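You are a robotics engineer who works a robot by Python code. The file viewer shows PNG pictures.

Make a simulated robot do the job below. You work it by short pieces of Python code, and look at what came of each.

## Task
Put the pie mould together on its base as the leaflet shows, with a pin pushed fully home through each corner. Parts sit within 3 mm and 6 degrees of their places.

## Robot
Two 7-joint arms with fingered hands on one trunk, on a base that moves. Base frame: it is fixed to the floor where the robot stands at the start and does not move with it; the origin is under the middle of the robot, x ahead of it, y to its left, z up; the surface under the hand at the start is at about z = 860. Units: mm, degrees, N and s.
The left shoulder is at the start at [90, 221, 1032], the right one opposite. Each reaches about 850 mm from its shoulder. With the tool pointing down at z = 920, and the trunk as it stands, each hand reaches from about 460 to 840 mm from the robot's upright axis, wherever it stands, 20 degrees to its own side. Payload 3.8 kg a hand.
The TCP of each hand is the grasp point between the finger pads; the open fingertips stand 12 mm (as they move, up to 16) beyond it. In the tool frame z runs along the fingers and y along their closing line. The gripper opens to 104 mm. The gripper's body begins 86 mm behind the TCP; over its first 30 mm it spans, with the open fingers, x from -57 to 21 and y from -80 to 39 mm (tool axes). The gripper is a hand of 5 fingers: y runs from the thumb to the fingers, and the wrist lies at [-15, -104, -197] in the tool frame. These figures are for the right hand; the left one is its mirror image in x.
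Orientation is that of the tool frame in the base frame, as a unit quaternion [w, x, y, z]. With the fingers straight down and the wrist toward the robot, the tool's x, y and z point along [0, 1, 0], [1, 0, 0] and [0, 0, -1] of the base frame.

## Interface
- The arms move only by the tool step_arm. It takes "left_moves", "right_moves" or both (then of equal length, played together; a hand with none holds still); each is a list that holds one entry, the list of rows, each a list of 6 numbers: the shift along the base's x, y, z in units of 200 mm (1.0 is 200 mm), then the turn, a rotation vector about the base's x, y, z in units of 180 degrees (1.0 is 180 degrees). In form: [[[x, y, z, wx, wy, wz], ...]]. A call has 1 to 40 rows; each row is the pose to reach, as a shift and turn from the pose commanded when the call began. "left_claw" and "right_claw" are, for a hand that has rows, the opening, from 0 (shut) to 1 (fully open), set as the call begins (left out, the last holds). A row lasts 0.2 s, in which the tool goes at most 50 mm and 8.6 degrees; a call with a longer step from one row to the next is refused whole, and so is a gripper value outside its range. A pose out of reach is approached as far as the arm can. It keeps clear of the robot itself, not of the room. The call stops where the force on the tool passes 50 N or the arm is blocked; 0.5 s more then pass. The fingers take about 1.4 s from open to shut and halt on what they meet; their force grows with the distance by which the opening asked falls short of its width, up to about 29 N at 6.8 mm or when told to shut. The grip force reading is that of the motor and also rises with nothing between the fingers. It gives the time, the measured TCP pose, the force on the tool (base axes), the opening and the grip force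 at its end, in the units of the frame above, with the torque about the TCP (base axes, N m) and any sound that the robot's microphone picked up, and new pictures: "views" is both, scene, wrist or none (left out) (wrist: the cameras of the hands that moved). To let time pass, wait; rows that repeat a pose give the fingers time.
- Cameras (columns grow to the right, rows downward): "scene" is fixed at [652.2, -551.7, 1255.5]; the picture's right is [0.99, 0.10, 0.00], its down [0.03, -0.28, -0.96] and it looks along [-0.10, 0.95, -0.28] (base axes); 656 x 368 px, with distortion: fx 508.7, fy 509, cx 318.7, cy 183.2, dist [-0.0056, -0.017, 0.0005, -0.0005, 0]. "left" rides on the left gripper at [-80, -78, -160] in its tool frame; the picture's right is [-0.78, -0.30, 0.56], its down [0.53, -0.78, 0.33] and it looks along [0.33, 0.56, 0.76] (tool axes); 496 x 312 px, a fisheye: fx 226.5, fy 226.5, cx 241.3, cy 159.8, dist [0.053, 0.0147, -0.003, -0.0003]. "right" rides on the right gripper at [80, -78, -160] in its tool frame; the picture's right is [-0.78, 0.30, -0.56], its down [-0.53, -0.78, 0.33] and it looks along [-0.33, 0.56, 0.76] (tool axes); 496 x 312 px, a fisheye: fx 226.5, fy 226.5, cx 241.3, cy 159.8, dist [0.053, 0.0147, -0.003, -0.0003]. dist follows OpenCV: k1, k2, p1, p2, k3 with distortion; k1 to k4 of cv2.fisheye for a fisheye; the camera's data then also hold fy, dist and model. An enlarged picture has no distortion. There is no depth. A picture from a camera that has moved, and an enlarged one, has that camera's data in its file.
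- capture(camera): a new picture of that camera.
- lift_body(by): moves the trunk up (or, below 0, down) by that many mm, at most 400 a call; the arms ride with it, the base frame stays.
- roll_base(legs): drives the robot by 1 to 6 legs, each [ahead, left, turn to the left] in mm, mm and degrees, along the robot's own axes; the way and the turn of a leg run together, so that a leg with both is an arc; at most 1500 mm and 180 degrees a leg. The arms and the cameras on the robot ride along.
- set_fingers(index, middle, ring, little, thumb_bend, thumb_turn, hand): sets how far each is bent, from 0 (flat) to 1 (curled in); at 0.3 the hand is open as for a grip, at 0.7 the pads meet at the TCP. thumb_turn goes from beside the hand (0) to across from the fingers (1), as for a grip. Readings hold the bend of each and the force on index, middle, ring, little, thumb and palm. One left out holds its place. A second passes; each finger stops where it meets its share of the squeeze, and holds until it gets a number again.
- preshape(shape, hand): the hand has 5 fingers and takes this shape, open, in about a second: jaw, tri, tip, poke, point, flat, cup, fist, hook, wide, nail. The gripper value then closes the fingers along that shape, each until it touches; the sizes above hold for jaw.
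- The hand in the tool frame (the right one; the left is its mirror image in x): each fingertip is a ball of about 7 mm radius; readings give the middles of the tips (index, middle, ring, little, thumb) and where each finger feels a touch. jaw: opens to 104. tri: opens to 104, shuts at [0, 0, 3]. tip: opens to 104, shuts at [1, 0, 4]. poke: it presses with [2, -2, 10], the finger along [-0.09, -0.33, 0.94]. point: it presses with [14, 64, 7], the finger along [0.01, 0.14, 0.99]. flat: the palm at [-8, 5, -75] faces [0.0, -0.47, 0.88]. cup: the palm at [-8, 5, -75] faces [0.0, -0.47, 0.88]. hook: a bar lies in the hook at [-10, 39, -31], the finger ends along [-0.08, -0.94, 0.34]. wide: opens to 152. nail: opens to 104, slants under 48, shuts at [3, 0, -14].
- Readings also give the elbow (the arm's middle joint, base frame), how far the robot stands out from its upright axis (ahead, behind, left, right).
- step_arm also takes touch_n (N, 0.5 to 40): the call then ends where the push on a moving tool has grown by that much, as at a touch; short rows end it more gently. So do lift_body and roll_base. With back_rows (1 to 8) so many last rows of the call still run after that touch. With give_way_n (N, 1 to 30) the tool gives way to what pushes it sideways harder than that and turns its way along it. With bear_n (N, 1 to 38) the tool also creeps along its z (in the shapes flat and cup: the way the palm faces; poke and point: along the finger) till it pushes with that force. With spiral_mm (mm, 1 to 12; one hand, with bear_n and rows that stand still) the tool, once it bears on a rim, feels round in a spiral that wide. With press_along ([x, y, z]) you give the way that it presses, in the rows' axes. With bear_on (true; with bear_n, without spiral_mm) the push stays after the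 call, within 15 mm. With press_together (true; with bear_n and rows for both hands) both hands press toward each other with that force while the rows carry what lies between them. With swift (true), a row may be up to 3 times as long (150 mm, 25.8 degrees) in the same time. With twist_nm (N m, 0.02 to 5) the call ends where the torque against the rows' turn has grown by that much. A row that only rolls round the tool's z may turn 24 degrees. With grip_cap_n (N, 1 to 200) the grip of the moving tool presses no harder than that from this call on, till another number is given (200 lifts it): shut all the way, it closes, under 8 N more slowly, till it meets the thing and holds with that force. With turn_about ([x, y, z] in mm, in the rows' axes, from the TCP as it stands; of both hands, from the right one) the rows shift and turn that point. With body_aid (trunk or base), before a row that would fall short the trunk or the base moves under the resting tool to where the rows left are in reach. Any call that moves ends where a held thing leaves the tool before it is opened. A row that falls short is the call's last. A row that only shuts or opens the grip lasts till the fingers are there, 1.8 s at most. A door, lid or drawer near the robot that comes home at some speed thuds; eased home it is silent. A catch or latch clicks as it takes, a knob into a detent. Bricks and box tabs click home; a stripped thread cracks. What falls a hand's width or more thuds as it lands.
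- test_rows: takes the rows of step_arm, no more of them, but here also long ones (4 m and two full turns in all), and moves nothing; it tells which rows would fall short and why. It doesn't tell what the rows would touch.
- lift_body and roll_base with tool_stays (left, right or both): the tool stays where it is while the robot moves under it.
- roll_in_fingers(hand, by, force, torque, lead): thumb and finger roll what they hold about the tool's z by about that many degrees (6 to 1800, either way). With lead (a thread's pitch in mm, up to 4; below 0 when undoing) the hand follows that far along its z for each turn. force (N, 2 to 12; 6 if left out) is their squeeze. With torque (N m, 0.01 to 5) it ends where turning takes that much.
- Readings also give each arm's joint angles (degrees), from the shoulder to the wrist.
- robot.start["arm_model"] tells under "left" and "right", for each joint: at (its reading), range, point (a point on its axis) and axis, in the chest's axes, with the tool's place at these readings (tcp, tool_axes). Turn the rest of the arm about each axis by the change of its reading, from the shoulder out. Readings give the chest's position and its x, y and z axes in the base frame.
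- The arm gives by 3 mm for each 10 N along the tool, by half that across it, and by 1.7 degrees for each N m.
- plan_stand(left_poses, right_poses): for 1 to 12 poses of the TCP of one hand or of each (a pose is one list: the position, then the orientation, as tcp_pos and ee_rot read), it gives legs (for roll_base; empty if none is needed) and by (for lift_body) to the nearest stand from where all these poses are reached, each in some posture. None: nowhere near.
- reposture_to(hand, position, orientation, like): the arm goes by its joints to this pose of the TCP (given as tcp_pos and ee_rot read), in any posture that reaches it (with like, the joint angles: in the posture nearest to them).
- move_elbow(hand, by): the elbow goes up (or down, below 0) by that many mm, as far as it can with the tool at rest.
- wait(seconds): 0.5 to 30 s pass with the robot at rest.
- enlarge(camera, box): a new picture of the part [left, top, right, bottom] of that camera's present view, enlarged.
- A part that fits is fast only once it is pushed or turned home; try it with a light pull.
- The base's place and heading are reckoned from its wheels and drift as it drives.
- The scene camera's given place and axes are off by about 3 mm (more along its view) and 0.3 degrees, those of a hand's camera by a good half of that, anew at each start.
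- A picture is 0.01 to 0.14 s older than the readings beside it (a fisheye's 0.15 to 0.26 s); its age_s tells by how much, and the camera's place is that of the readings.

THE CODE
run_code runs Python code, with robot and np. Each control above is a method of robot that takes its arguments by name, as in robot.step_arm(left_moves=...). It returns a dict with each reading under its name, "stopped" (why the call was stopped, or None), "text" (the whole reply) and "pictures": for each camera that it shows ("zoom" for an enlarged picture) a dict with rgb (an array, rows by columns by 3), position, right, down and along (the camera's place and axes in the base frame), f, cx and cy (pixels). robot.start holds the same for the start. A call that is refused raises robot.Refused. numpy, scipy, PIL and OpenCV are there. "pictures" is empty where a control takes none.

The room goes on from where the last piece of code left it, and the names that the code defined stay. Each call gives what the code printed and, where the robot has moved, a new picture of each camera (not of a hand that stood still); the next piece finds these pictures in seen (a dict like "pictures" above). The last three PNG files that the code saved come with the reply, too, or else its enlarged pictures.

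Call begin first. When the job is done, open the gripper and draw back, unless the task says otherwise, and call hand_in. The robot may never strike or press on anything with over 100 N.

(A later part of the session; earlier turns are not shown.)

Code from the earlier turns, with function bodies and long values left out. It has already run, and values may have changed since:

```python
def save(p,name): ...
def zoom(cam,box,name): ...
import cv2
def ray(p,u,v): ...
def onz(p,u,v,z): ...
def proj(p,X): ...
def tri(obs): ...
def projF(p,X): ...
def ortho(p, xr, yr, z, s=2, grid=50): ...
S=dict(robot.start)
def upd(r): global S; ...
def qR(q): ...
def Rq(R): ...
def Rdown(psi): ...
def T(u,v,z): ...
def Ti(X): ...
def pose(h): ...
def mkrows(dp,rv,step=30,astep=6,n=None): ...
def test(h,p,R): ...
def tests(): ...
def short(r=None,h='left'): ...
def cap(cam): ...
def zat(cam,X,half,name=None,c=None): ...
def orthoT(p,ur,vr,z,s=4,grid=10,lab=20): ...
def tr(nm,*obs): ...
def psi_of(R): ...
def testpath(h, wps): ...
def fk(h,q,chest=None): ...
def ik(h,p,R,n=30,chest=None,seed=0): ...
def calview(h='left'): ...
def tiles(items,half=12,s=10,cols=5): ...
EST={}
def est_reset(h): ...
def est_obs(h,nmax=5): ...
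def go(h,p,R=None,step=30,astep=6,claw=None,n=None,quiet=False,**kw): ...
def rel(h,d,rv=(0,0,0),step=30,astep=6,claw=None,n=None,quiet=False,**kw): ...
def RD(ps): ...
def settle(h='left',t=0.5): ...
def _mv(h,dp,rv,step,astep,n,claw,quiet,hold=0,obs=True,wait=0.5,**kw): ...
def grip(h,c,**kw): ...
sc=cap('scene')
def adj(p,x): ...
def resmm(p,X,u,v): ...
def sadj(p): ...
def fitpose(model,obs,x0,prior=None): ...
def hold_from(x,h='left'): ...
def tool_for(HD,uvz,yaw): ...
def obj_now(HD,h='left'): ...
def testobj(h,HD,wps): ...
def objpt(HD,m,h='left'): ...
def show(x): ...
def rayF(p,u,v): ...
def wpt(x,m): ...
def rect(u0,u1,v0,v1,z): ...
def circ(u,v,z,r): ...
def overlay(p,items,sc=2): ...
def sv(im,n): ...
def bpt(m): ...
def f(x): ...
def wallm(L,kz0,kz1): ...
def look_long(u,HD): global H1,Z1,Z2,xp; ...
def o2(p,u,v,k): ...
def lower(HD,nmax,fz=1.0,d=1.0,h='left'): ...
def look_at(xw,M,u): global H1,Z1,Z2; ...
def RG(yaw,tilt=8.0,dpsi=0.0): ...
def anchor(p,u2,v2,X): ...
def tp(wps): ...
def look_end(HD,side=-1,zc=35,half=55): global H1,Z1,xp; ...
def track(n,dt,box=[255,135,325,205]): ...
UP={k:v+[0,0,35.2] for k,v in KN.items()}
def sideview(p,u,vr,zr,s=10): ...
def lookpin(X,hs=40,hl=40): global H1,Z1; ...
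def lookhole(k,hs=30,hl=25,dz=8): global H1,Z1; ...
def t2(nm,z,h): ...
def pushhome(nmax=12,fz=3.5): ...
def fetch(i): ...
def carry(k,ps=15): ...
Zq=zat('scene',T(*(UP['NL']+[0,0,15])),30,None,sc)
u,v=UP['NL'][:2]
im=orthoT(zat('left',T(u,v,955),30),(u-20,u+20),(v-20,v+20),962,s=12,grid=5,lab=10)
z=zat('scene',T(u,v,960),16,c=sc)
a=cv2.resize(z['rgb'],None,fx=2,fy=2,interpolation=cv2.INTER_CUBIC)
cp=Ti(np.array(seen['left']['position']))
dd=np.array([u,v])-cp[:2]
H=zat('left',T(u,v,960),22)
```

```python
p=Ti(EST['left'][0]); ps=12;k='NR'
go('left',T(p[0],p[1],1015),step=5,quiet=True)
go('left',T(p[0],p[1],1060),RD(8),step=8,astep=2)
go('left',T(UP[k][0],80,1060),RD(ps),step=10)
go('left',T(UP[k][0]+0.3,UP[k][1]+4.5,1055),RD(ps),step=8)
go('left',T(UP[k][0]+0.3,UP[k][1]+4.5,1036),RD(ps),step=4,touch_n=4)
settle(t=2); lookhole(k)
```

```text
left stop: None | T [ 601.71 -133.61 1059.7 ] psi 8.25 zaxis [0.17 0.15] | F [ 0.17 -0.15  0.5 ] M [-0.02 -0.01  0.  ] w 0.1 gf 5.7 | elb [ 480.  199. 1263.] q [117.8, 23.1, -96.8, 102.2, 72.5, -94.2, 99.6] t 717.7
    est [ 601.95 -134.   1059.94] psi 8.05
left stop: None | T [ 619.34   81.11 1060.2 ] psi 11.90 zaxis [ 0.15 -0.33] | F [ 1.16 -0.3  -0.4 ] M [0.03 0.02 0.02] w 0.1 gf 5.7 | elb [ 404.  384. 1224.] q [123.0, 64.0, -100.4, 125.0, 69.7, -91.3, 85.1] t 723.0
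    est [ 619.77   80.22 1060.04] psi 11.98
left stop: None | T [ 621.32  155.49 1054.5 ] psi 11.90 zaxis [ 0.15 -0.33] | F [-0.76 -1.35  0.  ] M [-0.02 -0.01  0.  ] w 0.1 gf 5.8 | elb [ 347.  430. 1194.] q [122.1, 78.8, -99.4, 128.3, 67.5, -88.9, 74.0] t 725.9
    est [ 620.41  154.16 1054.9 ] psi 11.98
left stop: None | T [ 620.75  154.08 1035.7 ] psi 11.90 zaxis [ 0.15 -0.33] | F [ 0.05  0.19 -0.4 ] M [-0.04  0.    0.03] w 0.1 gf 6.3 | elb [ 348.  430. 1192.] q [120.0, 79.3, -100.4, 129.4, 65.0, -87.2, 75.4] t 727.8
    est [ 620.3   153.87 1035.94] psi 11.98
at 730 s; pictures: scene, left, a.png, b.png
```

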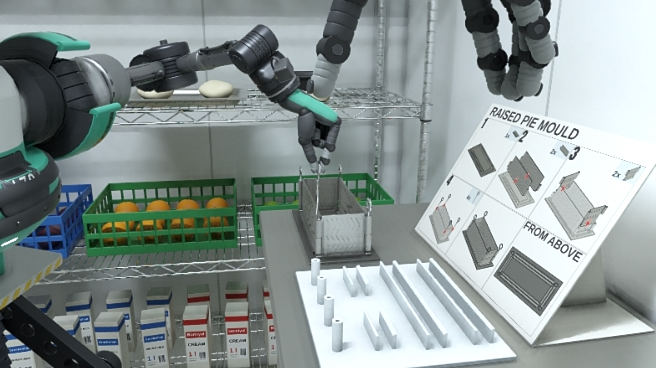

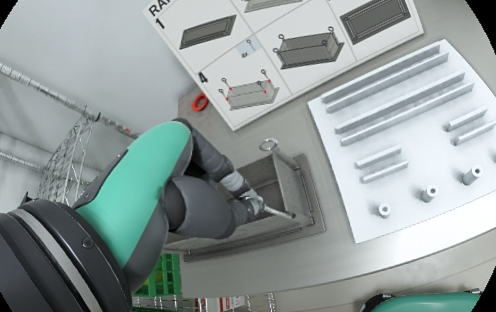

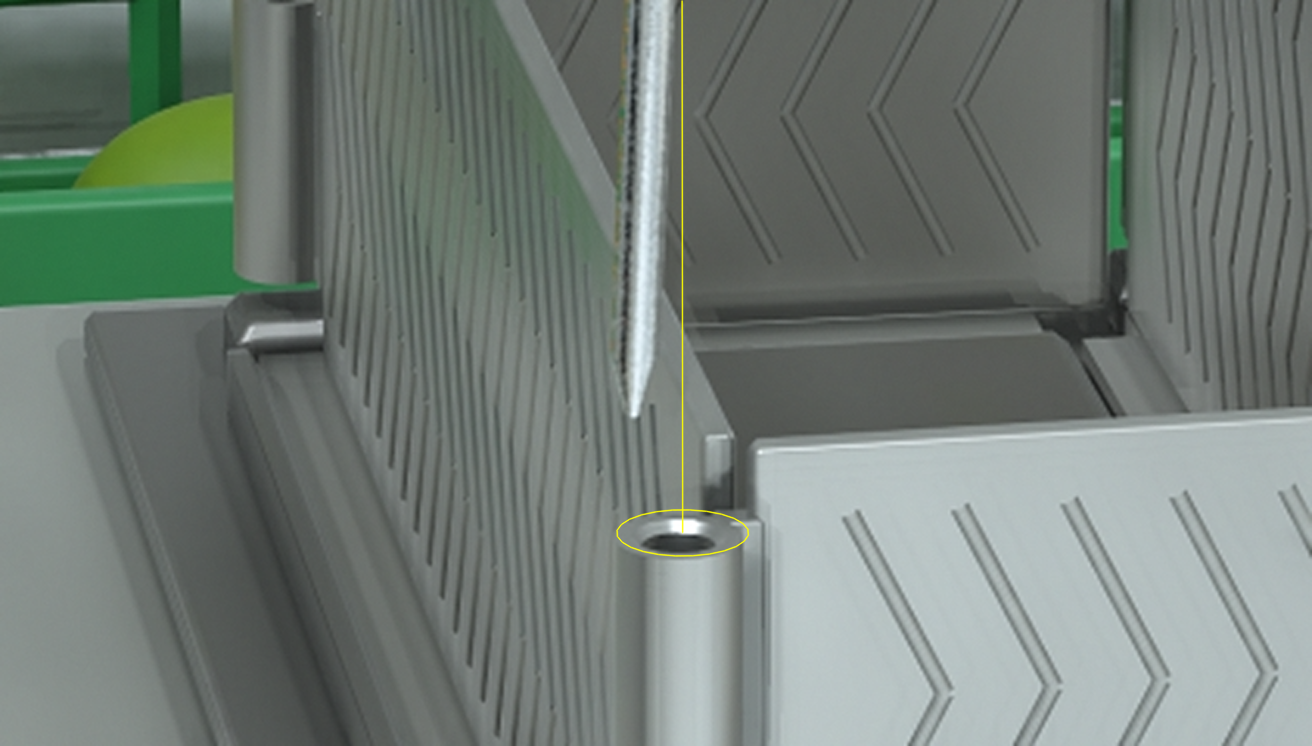

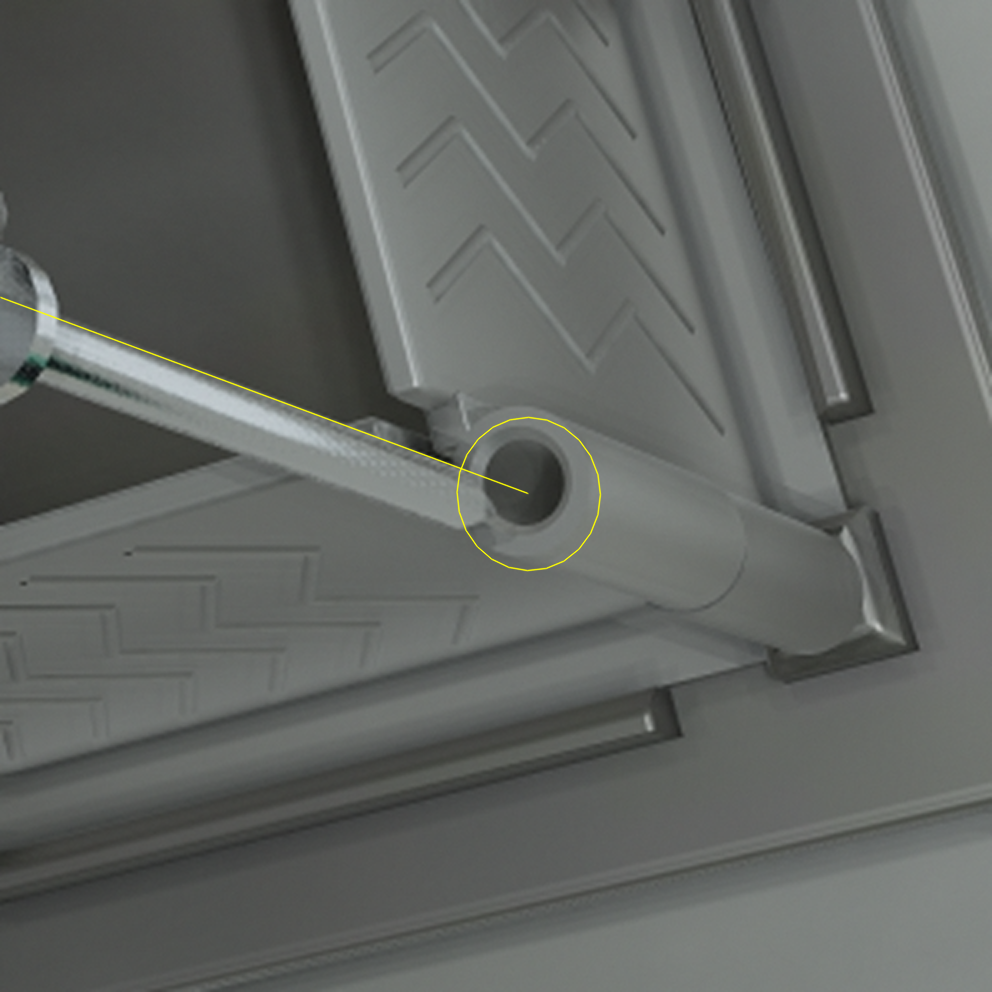

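```python
tp_=t2('tip',(633,417),(492,514)); ho=t2('hole',(678,536),(520,481)); d=ho-tp_
print(d)
rel('left',(d[0],d[1],0),step=1.5,quiet=True); rel('left',(0,0,d[2]+3),step=2); settle(t=1.5); lookhole('NR')
```

```text
tip [616.29 148.55 949.4 ] [0.51, 0.51]
hole [620.26 149.78 938.62] [0.66, 0.66]
[  3.96   1.23 -10.78]
left stop: None | T [ 624.86  154.78 1029.  ] psi 11.90 zaxis [ 0.15 -0.33] | F [-0.46  0.22 -0.2 ] M [-0.03  0.02  0.01] w 0.1 gf 6.6 | elb [ 348.  428. 1186.] q [118.8, 79.3, -100.7, 128.9, 64.0, -86.1, 75.5] t 732.9
    est [ 624.41  155.2  1028.28] psi 11.95
at 734 s; pictures: scene, left, a.png, b.png
```

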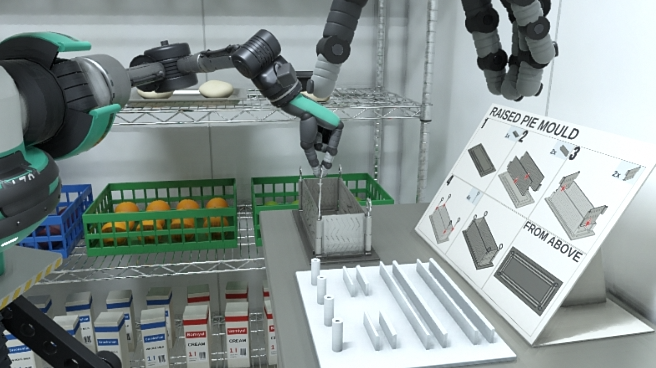

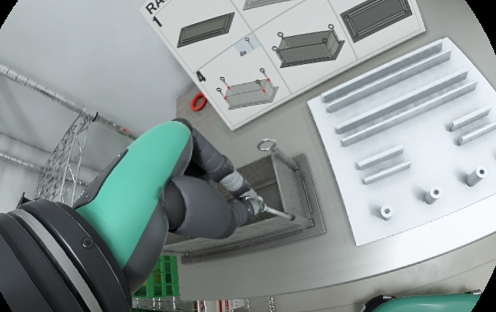

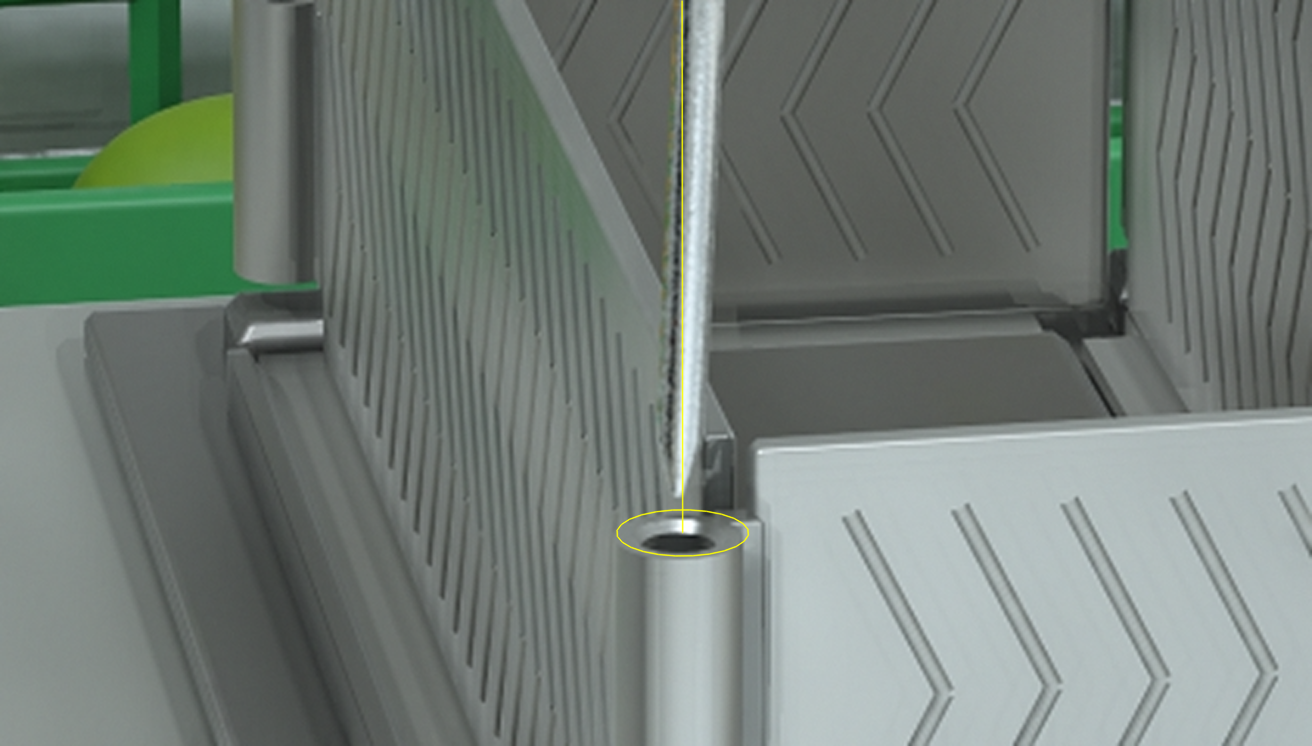

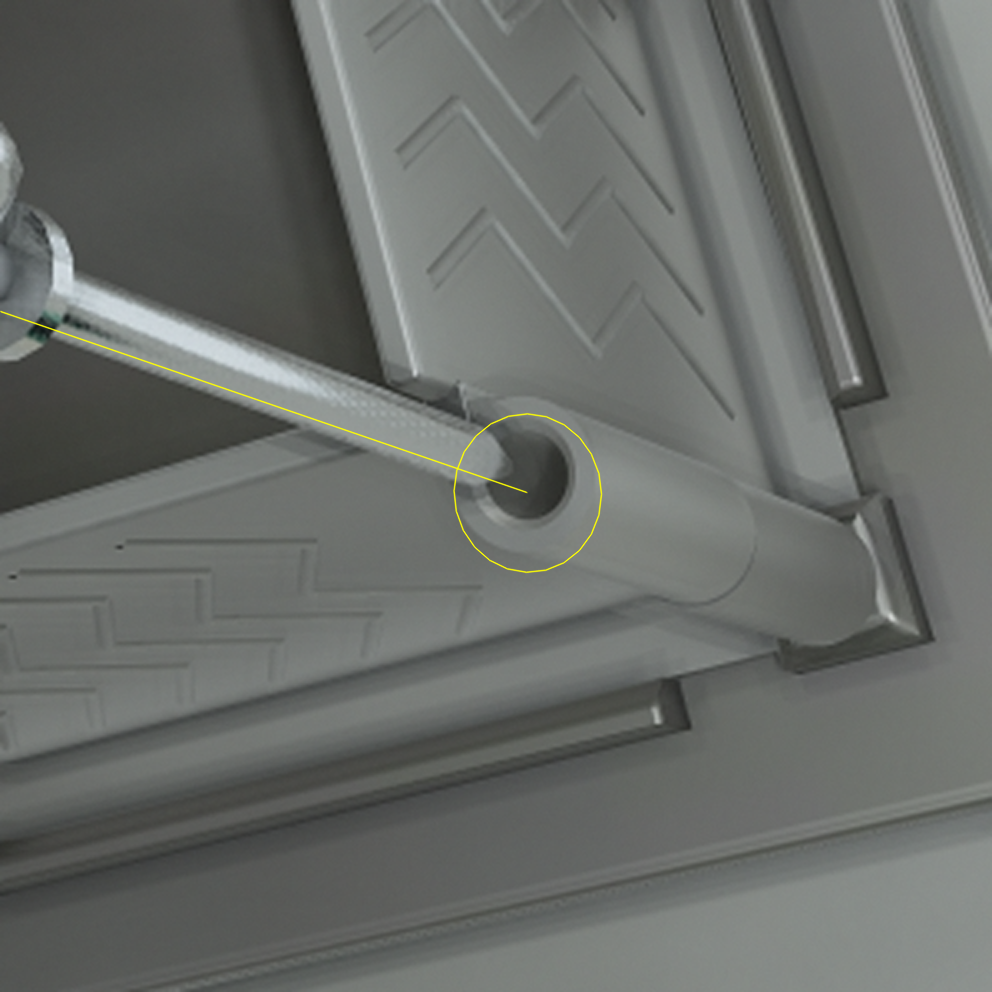

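```python
r=rel('left',(-0.3,0,-12),step=2,touch_n=2)
if not r['stopped']:
    r=rel('left',(-2.2,-0.4,-14),step=2,touch_n=2)
if not r['stopped']:
    r=rel('left',(-0.5,-0.2,-24),step=2.5,touch_n=2)
lookhole('NR')
```

```text
left stop: None | T [ 625.83  154.94 1017.4 ] psi 11.90 zaxis [ 0.15 -0.33] | F [ 0.48 -0.54 -0.1 ] M [0.   0.01 0.01] w 0.1 gf 5.6 | elb [ 349.  430. 1187.] q [117.2, 79.5, -102.2, 129.2, 61.9, -84.4, 76.6] t 736.7
    est [ 624.46  155.15 1016.5 ] psi 11.94
left stop: None | T [ 620.71  154.3  1001.9 ] psi 11.90 zaxis [ 0.15 -0.33] | F [-0.14  0.24  0.2 ] M [ 0.02 -0.01  0.  ] w 0.1 gf 6.4 | elb [ 345.  434. 1186.] q [115.5, 80.2, -103.1, 130.3, 59.8, -83.2, 77.8] t 739.1
    est [ 621.95  154.66 1002.38] psi 11.93
left stop: None | T [622.64 153.39 978.8 ] psi 11.90 zaxis [ 0.15 -0.33] | F [-0.73 -0.02  0.  ] M [0.   0.   0.01] w 0.1 gf 5.6 | elb [ 347.  428. 1179.] q [112.5, 80.1, -104.5, 130.4, 56.3, -80.8, 79.8] t 742.1
    est [621.68 154.25 978.47] psi 11.93
at 742 s; pictures: scene, left, a.png, b.png
```

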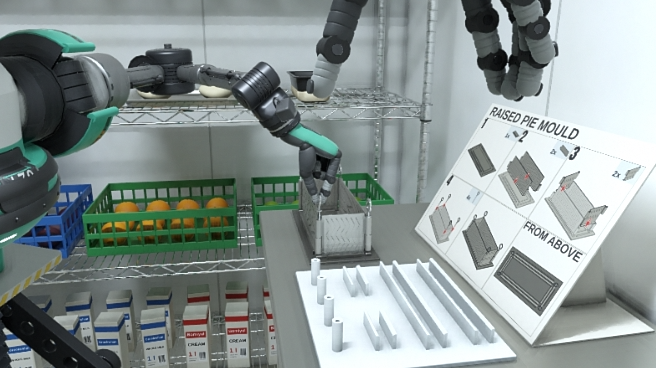

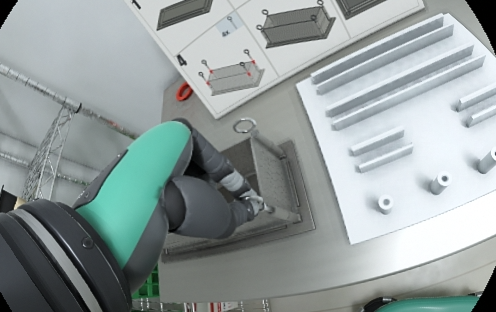

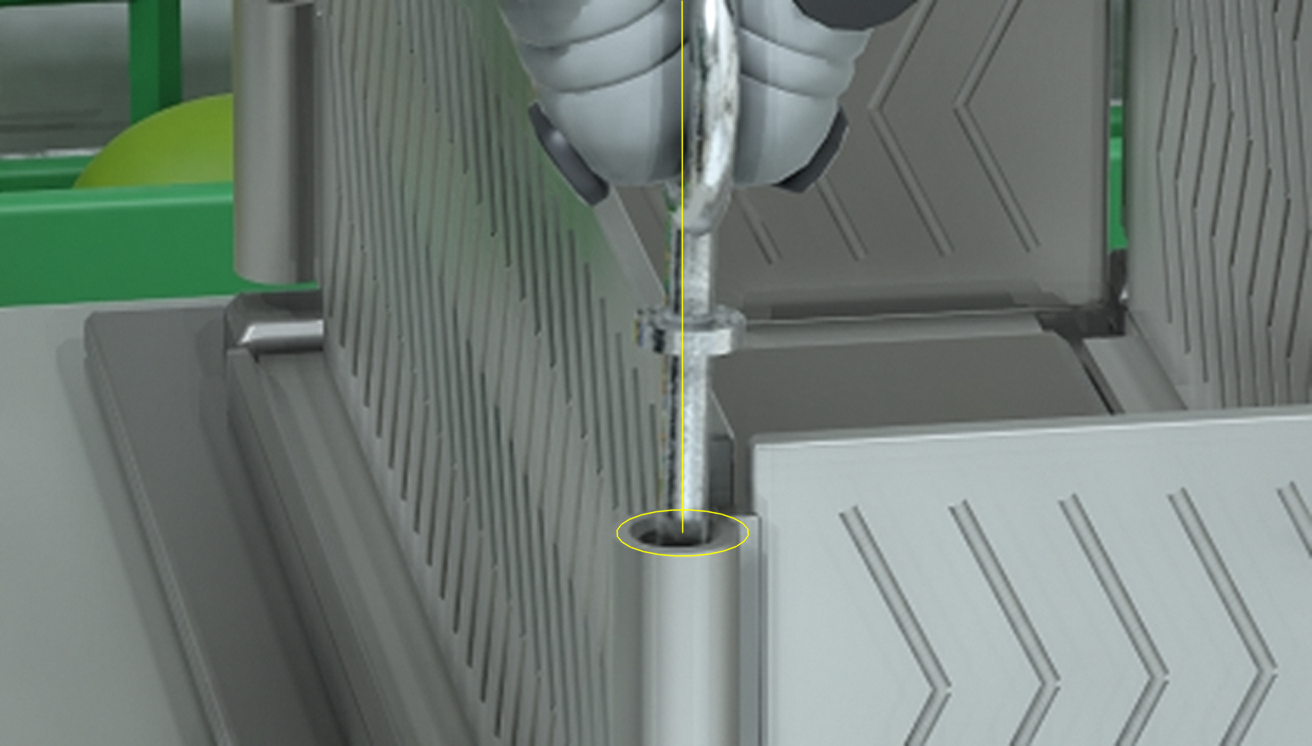

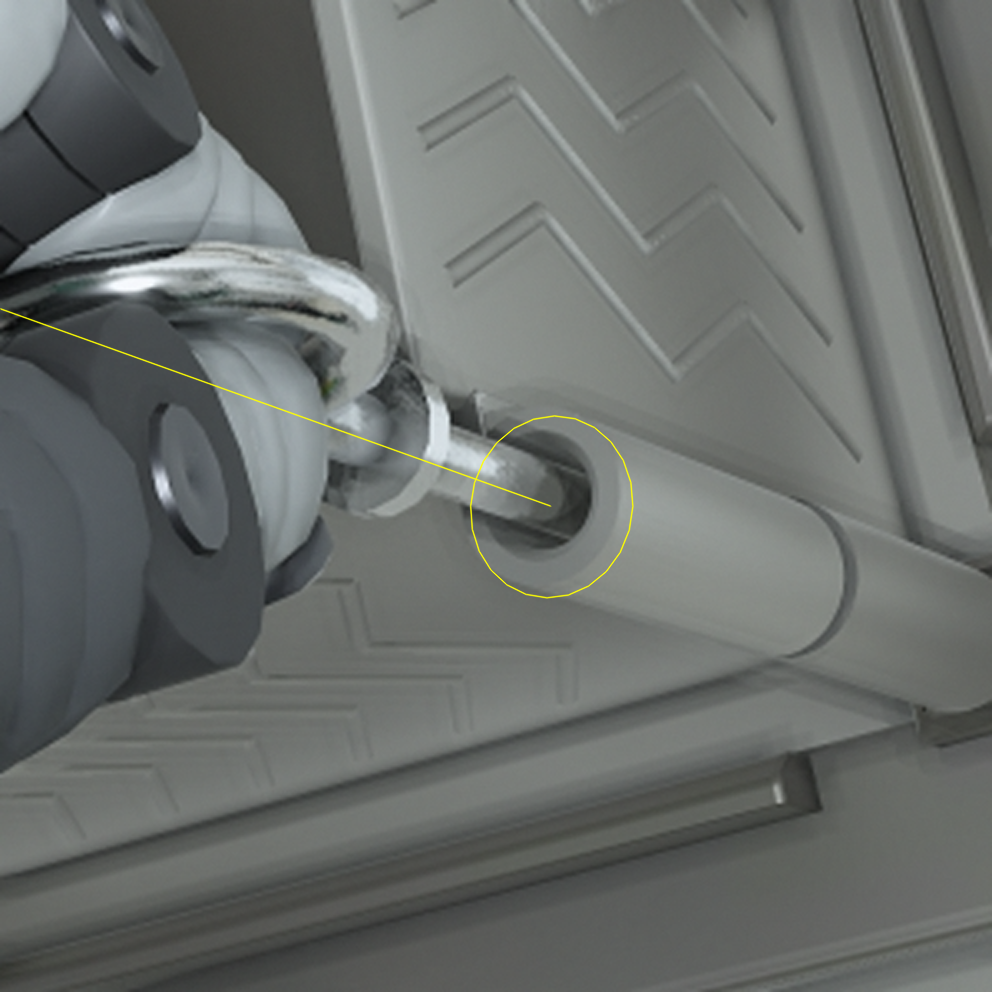

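```python
r=rel('left',(-1.0,-0.3,-13),step=2,touch_n=2)
if not r['stopped']: pushhome(10)
lookhole('NR')
```

```text
left stop: None | T [619.81 154.43 965.1 ] psi 11.90 zaxis [ 0.15 -0.33] | F [ 0.53  0.07 -0.2 ] M [-0.   -0.01 -0.02] w 0.1 gf 6.2 | elb [ 346.  432. 1178.] q [110.8, 80.3, -105.4, 130.9, 54.2, -79.6, 80.9] t 744.4
    est [620.51 154.04 965.39] psi 11.92
0 [620.51 154.04 964.39] [ 0.8  -0.52  0.3 ] [0.1, 0.0, 0.0, 0.0, 0.0, 0.0] None
1 [620.51 154.04 963.39] [-0.52 -0.8  -0.7 ] [0.0, 0.0, 0.1, 0.0, 0.0, 0.0] None
2 [620.51 154.04 962.39] [ 0.07 -0.53  0.7 ] [0.0, 0.0, 0.0, 0.0, 0.0, 0.0] None
3 [620.51 154.04 961.39] [ 0.1  -0.03  0.5 ] [0.0, 0.0, 0.1, 0.0, 0.0, 0.1] None
4 [620.51 154.04 960.39] [-0.78 -0.62  1.5 ] [0.2, 0.0, 0.0, 0.0, 0.1, 0.0] None
5 [620.51 154.04 959.39] [0.52 0.8  3.4 ] [0.3, 0.1, 0.0, 0.0, 0.0, 0.0] None
6 [620.51 154.04 958.39] [-0.27 -0.24  4.5 ] [0.0, 0.0, 0.1, 0.0, 0.0, 0.0] None
at 752 s; pictures: scene, left, a.png, b.png
```

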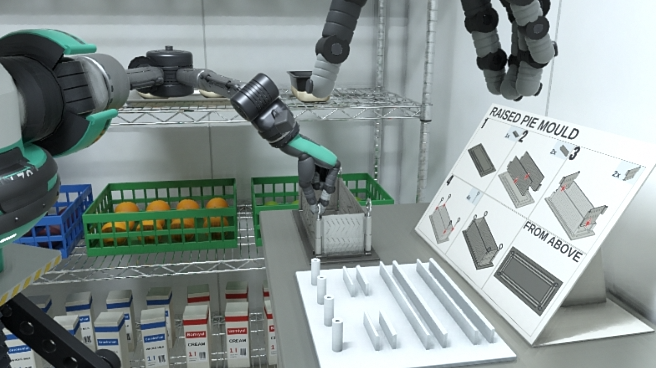

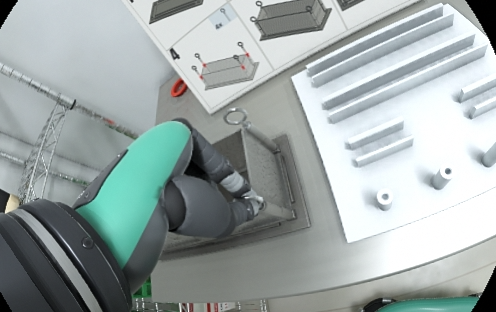

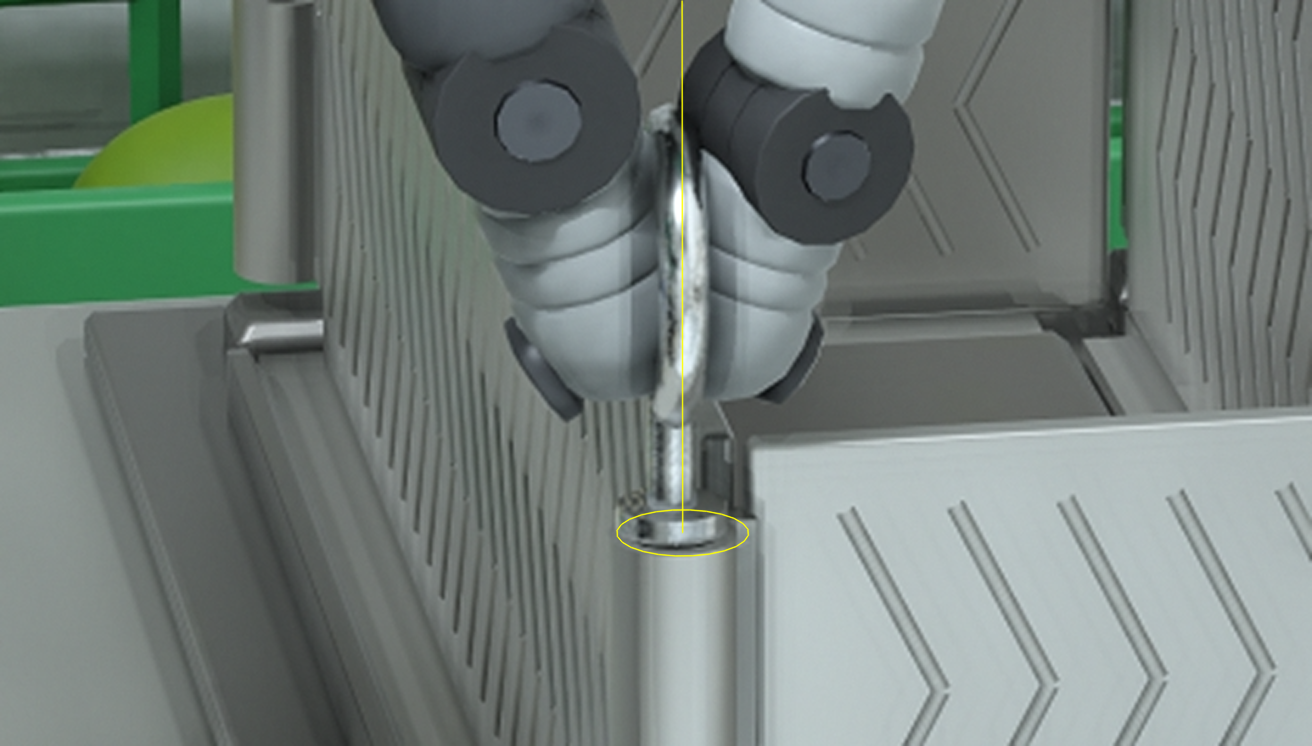

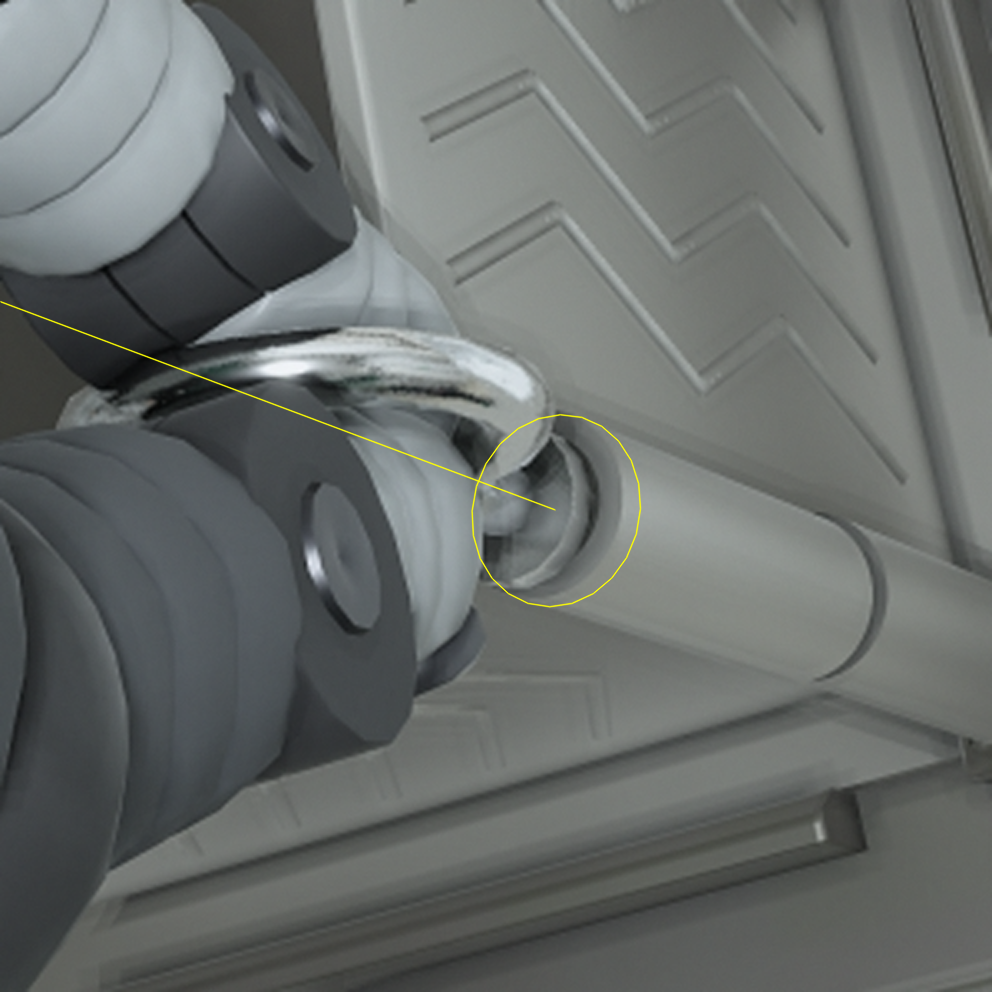

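```python
rel('left',(0.4,0,4.0),n=2)
grip('left',0.08); grip('left',0.25)
rel('left',(0,0,40),step=6)
u,v=UP['NR'][:2]
go('left',T(u+78,v+45,1045),RD(0),step=12,touch_n=4)
settle(t=0.6)
H=zat('left',T(u,v,960),22); print(Ti(np.array(H['position'])))
sv(orthoT(H,(u-18,u+18),(v-18,v+18),962,s=22,grid=5,lab=10),'a.png')
z=zat('scene',T(665,150,920),65,c=sc); sv(cv2.resize(z['rgb'],None,fx=2,fy=2,interpolation=cv2.INTER_CUBIC),'b.png')
```

```text
left stop: None | T [620.59 154.64 961.5 ] psi 11.90 zaxis [ 0.15 -0.33] | F [-0.08 -0.7   0.2 ] M [-0.02 -0.    0.02] w 0.1 gf 3.2 | elb [ 349.  432. 1180.] q [110.2, 80.3, -105.3, 130.8, 53.7, -79.3, 81.2] t 752.9
    est [620.85 154.16 962.21] psi 11.92
left stop: None | T [620.46 154.57 961.5 ] psi 11.90 zaxis [ 0.15 -0.33] | F [-0.14  0.24  0.8 ] M [-0.01 -0.03 -0.01] w 9.8 gf 0.0 | elb [ 349.  432. 1180.] q [110.2, 80.3, -105.3, 130.8, 53.7, -79.3, 81.2] t 754.9
    est [620.85 154.16 962.21] psi 11.92
    tips [[-1.4, 12.5, 5.2], [8.2, -2.1, -47.0], [24.5, -6.6, -56.7], [35.9, -8.5, -62.0], [0.1, -12.4, 3.0]] ff [0.1, 0.0, 0.1, 0.1, 0.1, 0.0]
left stop: None | T [620.46 154.57 961.5 ] psi 11.90 zaxis [ 0.15 -0.33] | F [0.95 0.48 0.4 ] M [ 0.01  0.02 -0.02] w 24.9 gf 0.1 | elb [ 349.  432. 1180.] q [110.2, 80.3, -105.3, 130.8, 53.7, -79.3, 81.2] t 756.2
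    est [620.85 154.16 962.21] psi 11.92
    tips [[0.1, 19.2, 4.3], [8.2, -2.1, -47.0], [24.5, -6.6, -56.7], [35.9, -8.5, -62.0], [0.1, -21.6, 2.5]] ff [0.0, 0.0, 0.0, 0.0, 0.0, 0.1]
left stop: None | T [ 619.12  153.78 1002.5 ] psi 11.90 zaxis [ 0.15 -0.33] | F [-0.72  0.39  0.1 ] M [ 0.05 -0.02  0.  ] w 24.9 gf 0.0 | elb [ 345.  431. 1186.] q [113.3, 80.2, -100.8, 130.5, 59.5, -83.6, 78.0] t 758.5
    est [ 620.5   154.09 1002.27] psi 11.92
left stop: None | T [ 697.07  194.77 1045.5 ] psi 0.04 zaxis [-0.23  0.11] | F [-0.39  0.1  -0.1 ] M [0.01 0.02 0.01] w 24.9 gf 0.0 | elb [ 353.  429. 1190.] q [114.3, 78.6, -96.6, 111.3, 69.5, -73.7, 49.3] t 763.6
    est [ 697.72  194.41 1045.1 ] psi 0.01
[ 621.31  114.69 1205.8 ]
at 764 s; pictures: scene, left, a.png, b.png
```

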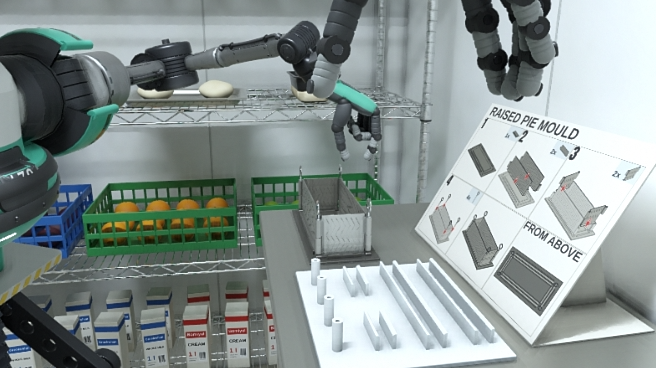

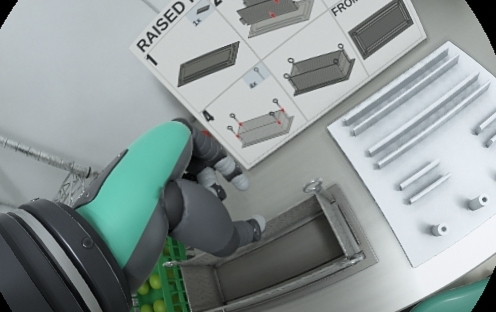

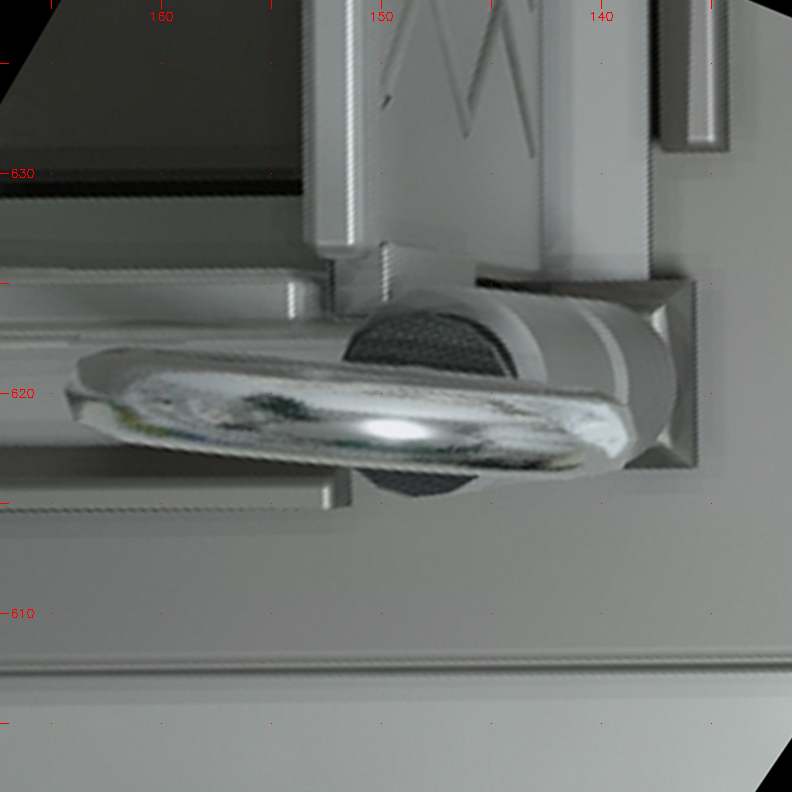

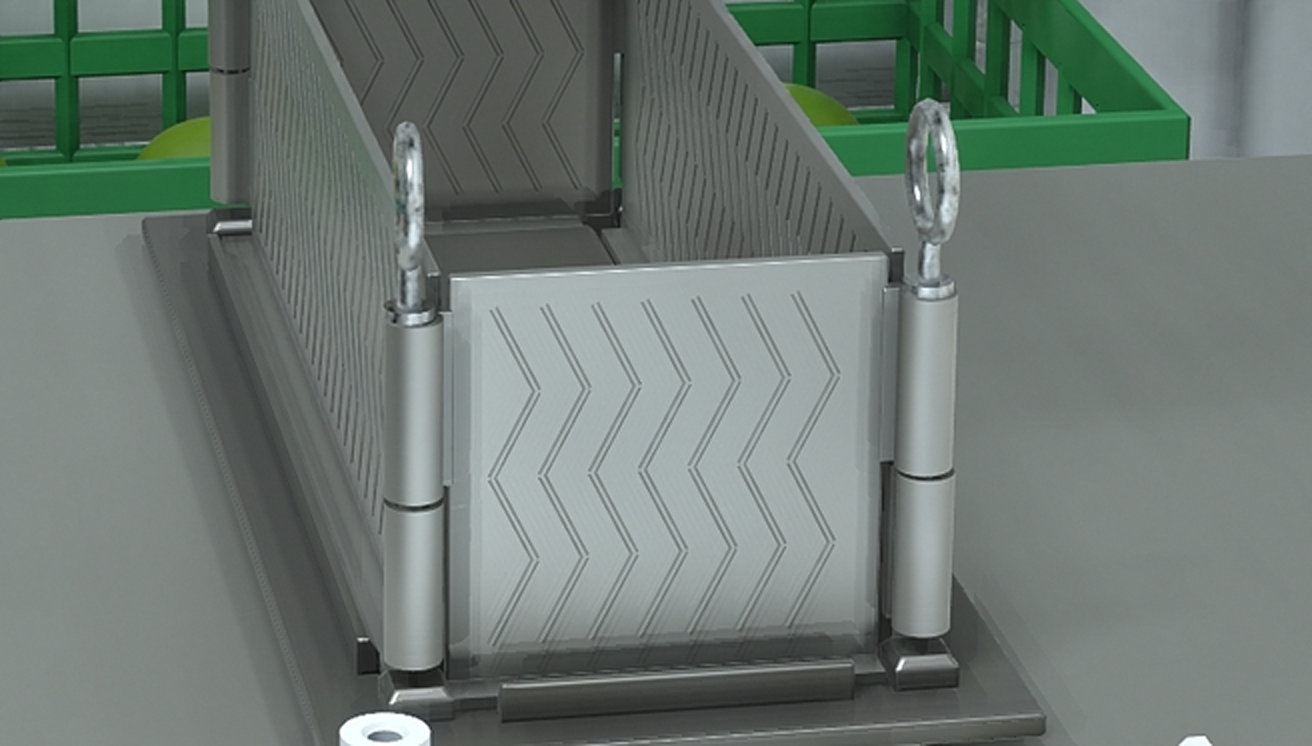

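```python
go('left',T(620.6,153.6,1005),RD(12),step=12,quiet=True)
go('left',T(620.6,153.6,980),RD(12),step=8,touch_n=2,quiet=True)
go('left',T(620.6,153.6,962.5),RD(12),step=4,touch_n=2)
if not S['stopped']:
    grip('left',0.1,grip_cap_n=6)
    Za=zat('scene',T(620,149.5,955),30,None,sc)
    grip('left',0.0,grip_cap_n=6)
    Zb=zat('scene',T(620,149.5,955),30,None,sc)
    rel('left',(0,0,0),rv=(0,0,5),n=3)
    Zc=zat('scene',T(620,149.5,955),30,None,sc)
    sv(np.hstack([Za['rgb'][:,160:500],Zb['rgb'][:,160:500],Zc['rgb'][:,160:500]]),'a.png')
```

```text
left stop: None | T [620.8  153.45 963.2 ] psi 12.16 zaxis [0.17 0.16] | F [0.13 0.48 0.7 ] M [-0.04  0.04  0.01] w 24.9 gf 0.1 | elb [ 349.  432. 1176.] q [105.2, 80.0, -100.3, 130.6, 53.2, -80.3, 81.0] t 770.9
    est [620.64 153.57 962.64] psi 12.03
left stop: None | T [620.8  153.45 963.3 ] psi 12.16 zaxis [0.17 0.16] | F [ 0.22  0.46 -0.3 ] M [ 0.   -0.03  0.02] w 8.0 gf 0.0 | elb [ 351.  428. 1174.] q [105.2, 80.0, -100.3, 130.6, 53.2, -80.3, 81.0] t 772.6
    est [620.64 153.57 962.64] psi 12.03
    tips [[-0.8, 11.7, 3.0], [8.2, -2.6, -46.8], [25.0, -7.6, -55.0], [36.2, -8.5, -61.3], [-0.2, -13.4, 2.3]] ff [0.1, 0.0, 0.0, 0.1, 0.0, 0.1]
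left stop: None | T [620.75 153.26 963.3 ] psi 12.16 zaxis [0.17 0.16] | F [-0.45 -1.33  0.3 ] M [ 0.01 -0.01  0.02] w 0.0 gf 6.4 | elb [ 351.  430. 1174.] q [105.2, 80.0, -100.3, 130.6, 53.2, -80.3, 81.0] t 774.1
    est [620.64 153.57 962.64] psi 12.03
    tips [[-2.3, 4.4, 4.3], [9.5, -2.8, -55.8], [25.3, -6.7, -62.9], [35.5, -7.3, -68.2], [1.4, -4.9, 4.0]] ff [8.4, 0.0, 0.1, 0.1, 8.7, 0.1]
left stop: None | T [621.   154.64 962.4 ] psi 16.93 zaxis [0. 0.] | F [-0.81 -1.13  0.7 ] M [ 0.01 -0.    0.01] w 0.0 gf 5.7 | elb [ 357.  425. 1174.] q [104.8, 78.2, -100.0, 130.1, 52.9, -83.7, 86.0] t 775.5
    est [620.71 153.78 962.59] psi 17.01
at 776 s; pictures: scene, left, a.png
```

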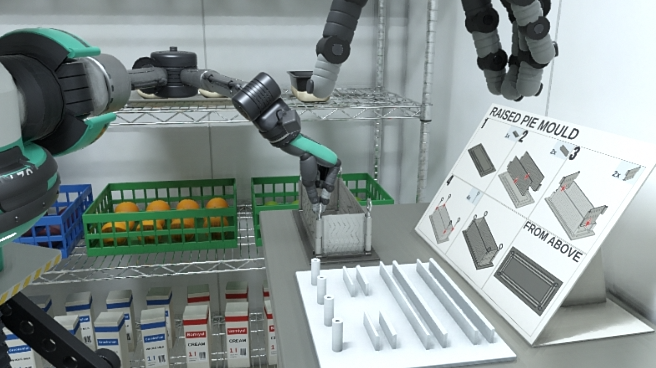

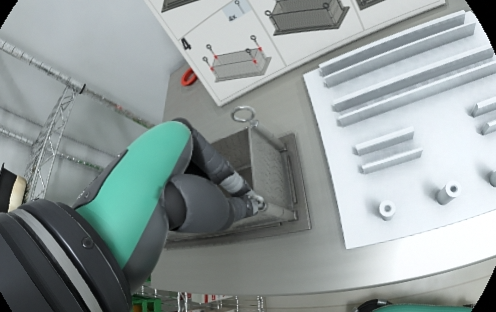

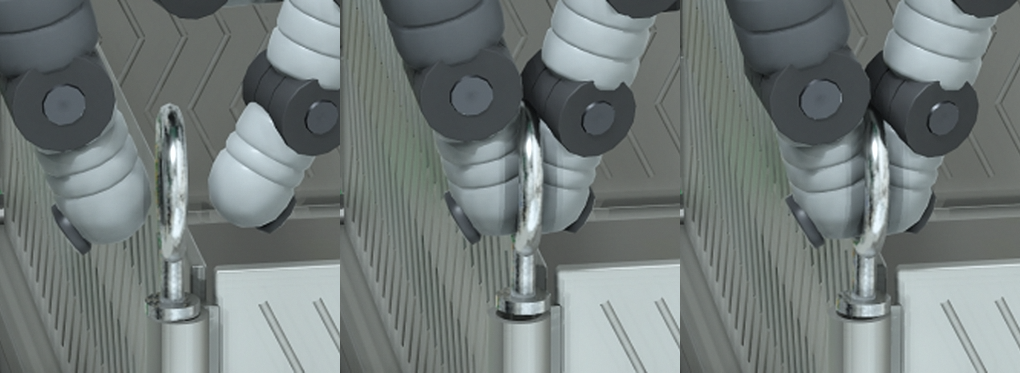

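```python
pushhome(6)
rel('left',(0,0,3.0),n=2)
grip('left',0.08); grip('left',0.25)
rel('left',(0,0,40),step=6,quiet=True)
u,v=UP['NR'][:2]
go('left',T(u+78,v+45,1045),RD(0),step=12,touch_n=4)
settle(t=0.6)
H=zat('left',T(u,v,960),22); print(Ti(np.array(H['position'])))
sv(orthoT(H,(u-18,u+18),(v-18,v+18),962,s=22,grid=5,lab=10),'a.png')
z=zat('scene',T(665,150,920),65,c=sc); sv(cv2.resize(z['rgb'],None,fx=2,fy=2,interpolation=cv2.INTER_CUBIC),'b.png')
```

```text
0 [620.71 153.78 961.59] [0.44 0.09 2.2 ] [8.4, 0.1, 0.0, 0.0, 9.3, 0.1] None
1 [620.71 153.78 960.59] [-0.34 -0.53  3.1 ] [8.5, 0.0, 0.0, 0.0, 9.3, 0.0] None
2 [620.71 153.78 959.59] [-1.28  0.23  5.  ] [8.8, 0.0, 0.0, 0.1, 10.0, 0.0] None
left stop: None | T [621.73 151.87 962.6 ] psi 16.93 zaxis [0. 0.] | F [-0.75  0.71 -0.1 ] M [0.01 0.04 0.  ] w 0.0 gf 6.2 | elb [ 360.  425. 1172.] q [104.7, 78.1, -99.8, 130.1, 52.9, -83.8, 86.1] t 779.4
    est [620.91 153.4  962.59] psi 17.00
left stop: None | T [621.85 151.94 962.7 ] psi 16.93 zaxis [0. 0.] | F [-0.03 -0.51 -0.4 ] M [ 0.02 -0.01  0.04] w 7.9 gf 0.0 | elb [ 360.  425. 1172.] q [104.7, 78.1, -99.8, 130.1, 52.9, -83.8, 86.1] t 781.5
    est [620.91 153.4  962.59] psi 17.00
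    tips [[-0.4, 10.8, 3.9], [8.6, -4.0, -47.2], [25.6, -7.2, -55.2], [36.3, -8.3, -61.1], [-0.3, -12.4, 2.8]] ff [0.0, 0.0, 0.0, 0.0, 0.0, 0.1]
left stop: None | T [621.85 151.94 962.7 ] psi 16.93 zaxis [0. 0.] | F [-0.02  0.73  0.  ] M [0.   0.01 0.  ] w 24.5 gf 0.1 | elb [ 360.  425. 1172.] q [104.7, 78.1, -99.8, 130.1, 52.9, -83.8, 86.1] t 782.9
    est [620.91 153.4  962.59] psi 17.00
    tips [[0.0, 20.0, 4.3], [8.4, -3.8, -47.2], [25.6, -7.2, -55.2], [36.3, -8.3, -61.1], [0.0, -20.8, 3.6]] ff [0.0, 0.1, 0.1, 0.0, 0.1, 0.0]
left stop: None | T [ 697.7   194.81 1045.6 ] psi 0.29 zaxis [-0.14  0.18] | F [ 0.63 -0.37 -0.4 ] M [ 0.    0.   -0.01] w 24.5 gf 0.2 | elb [ 354.  429. 1187.] q [109.0, 78.7, -90.6, 111.3, 68.8, -75.0, 49.2] t 789.9
    est [ 697.85  194.42 1045.12] psi 0.06
[ 621.04  114.86 1206.7 ]
at 790 s; pictures: scene, left, a.png, b.png
```

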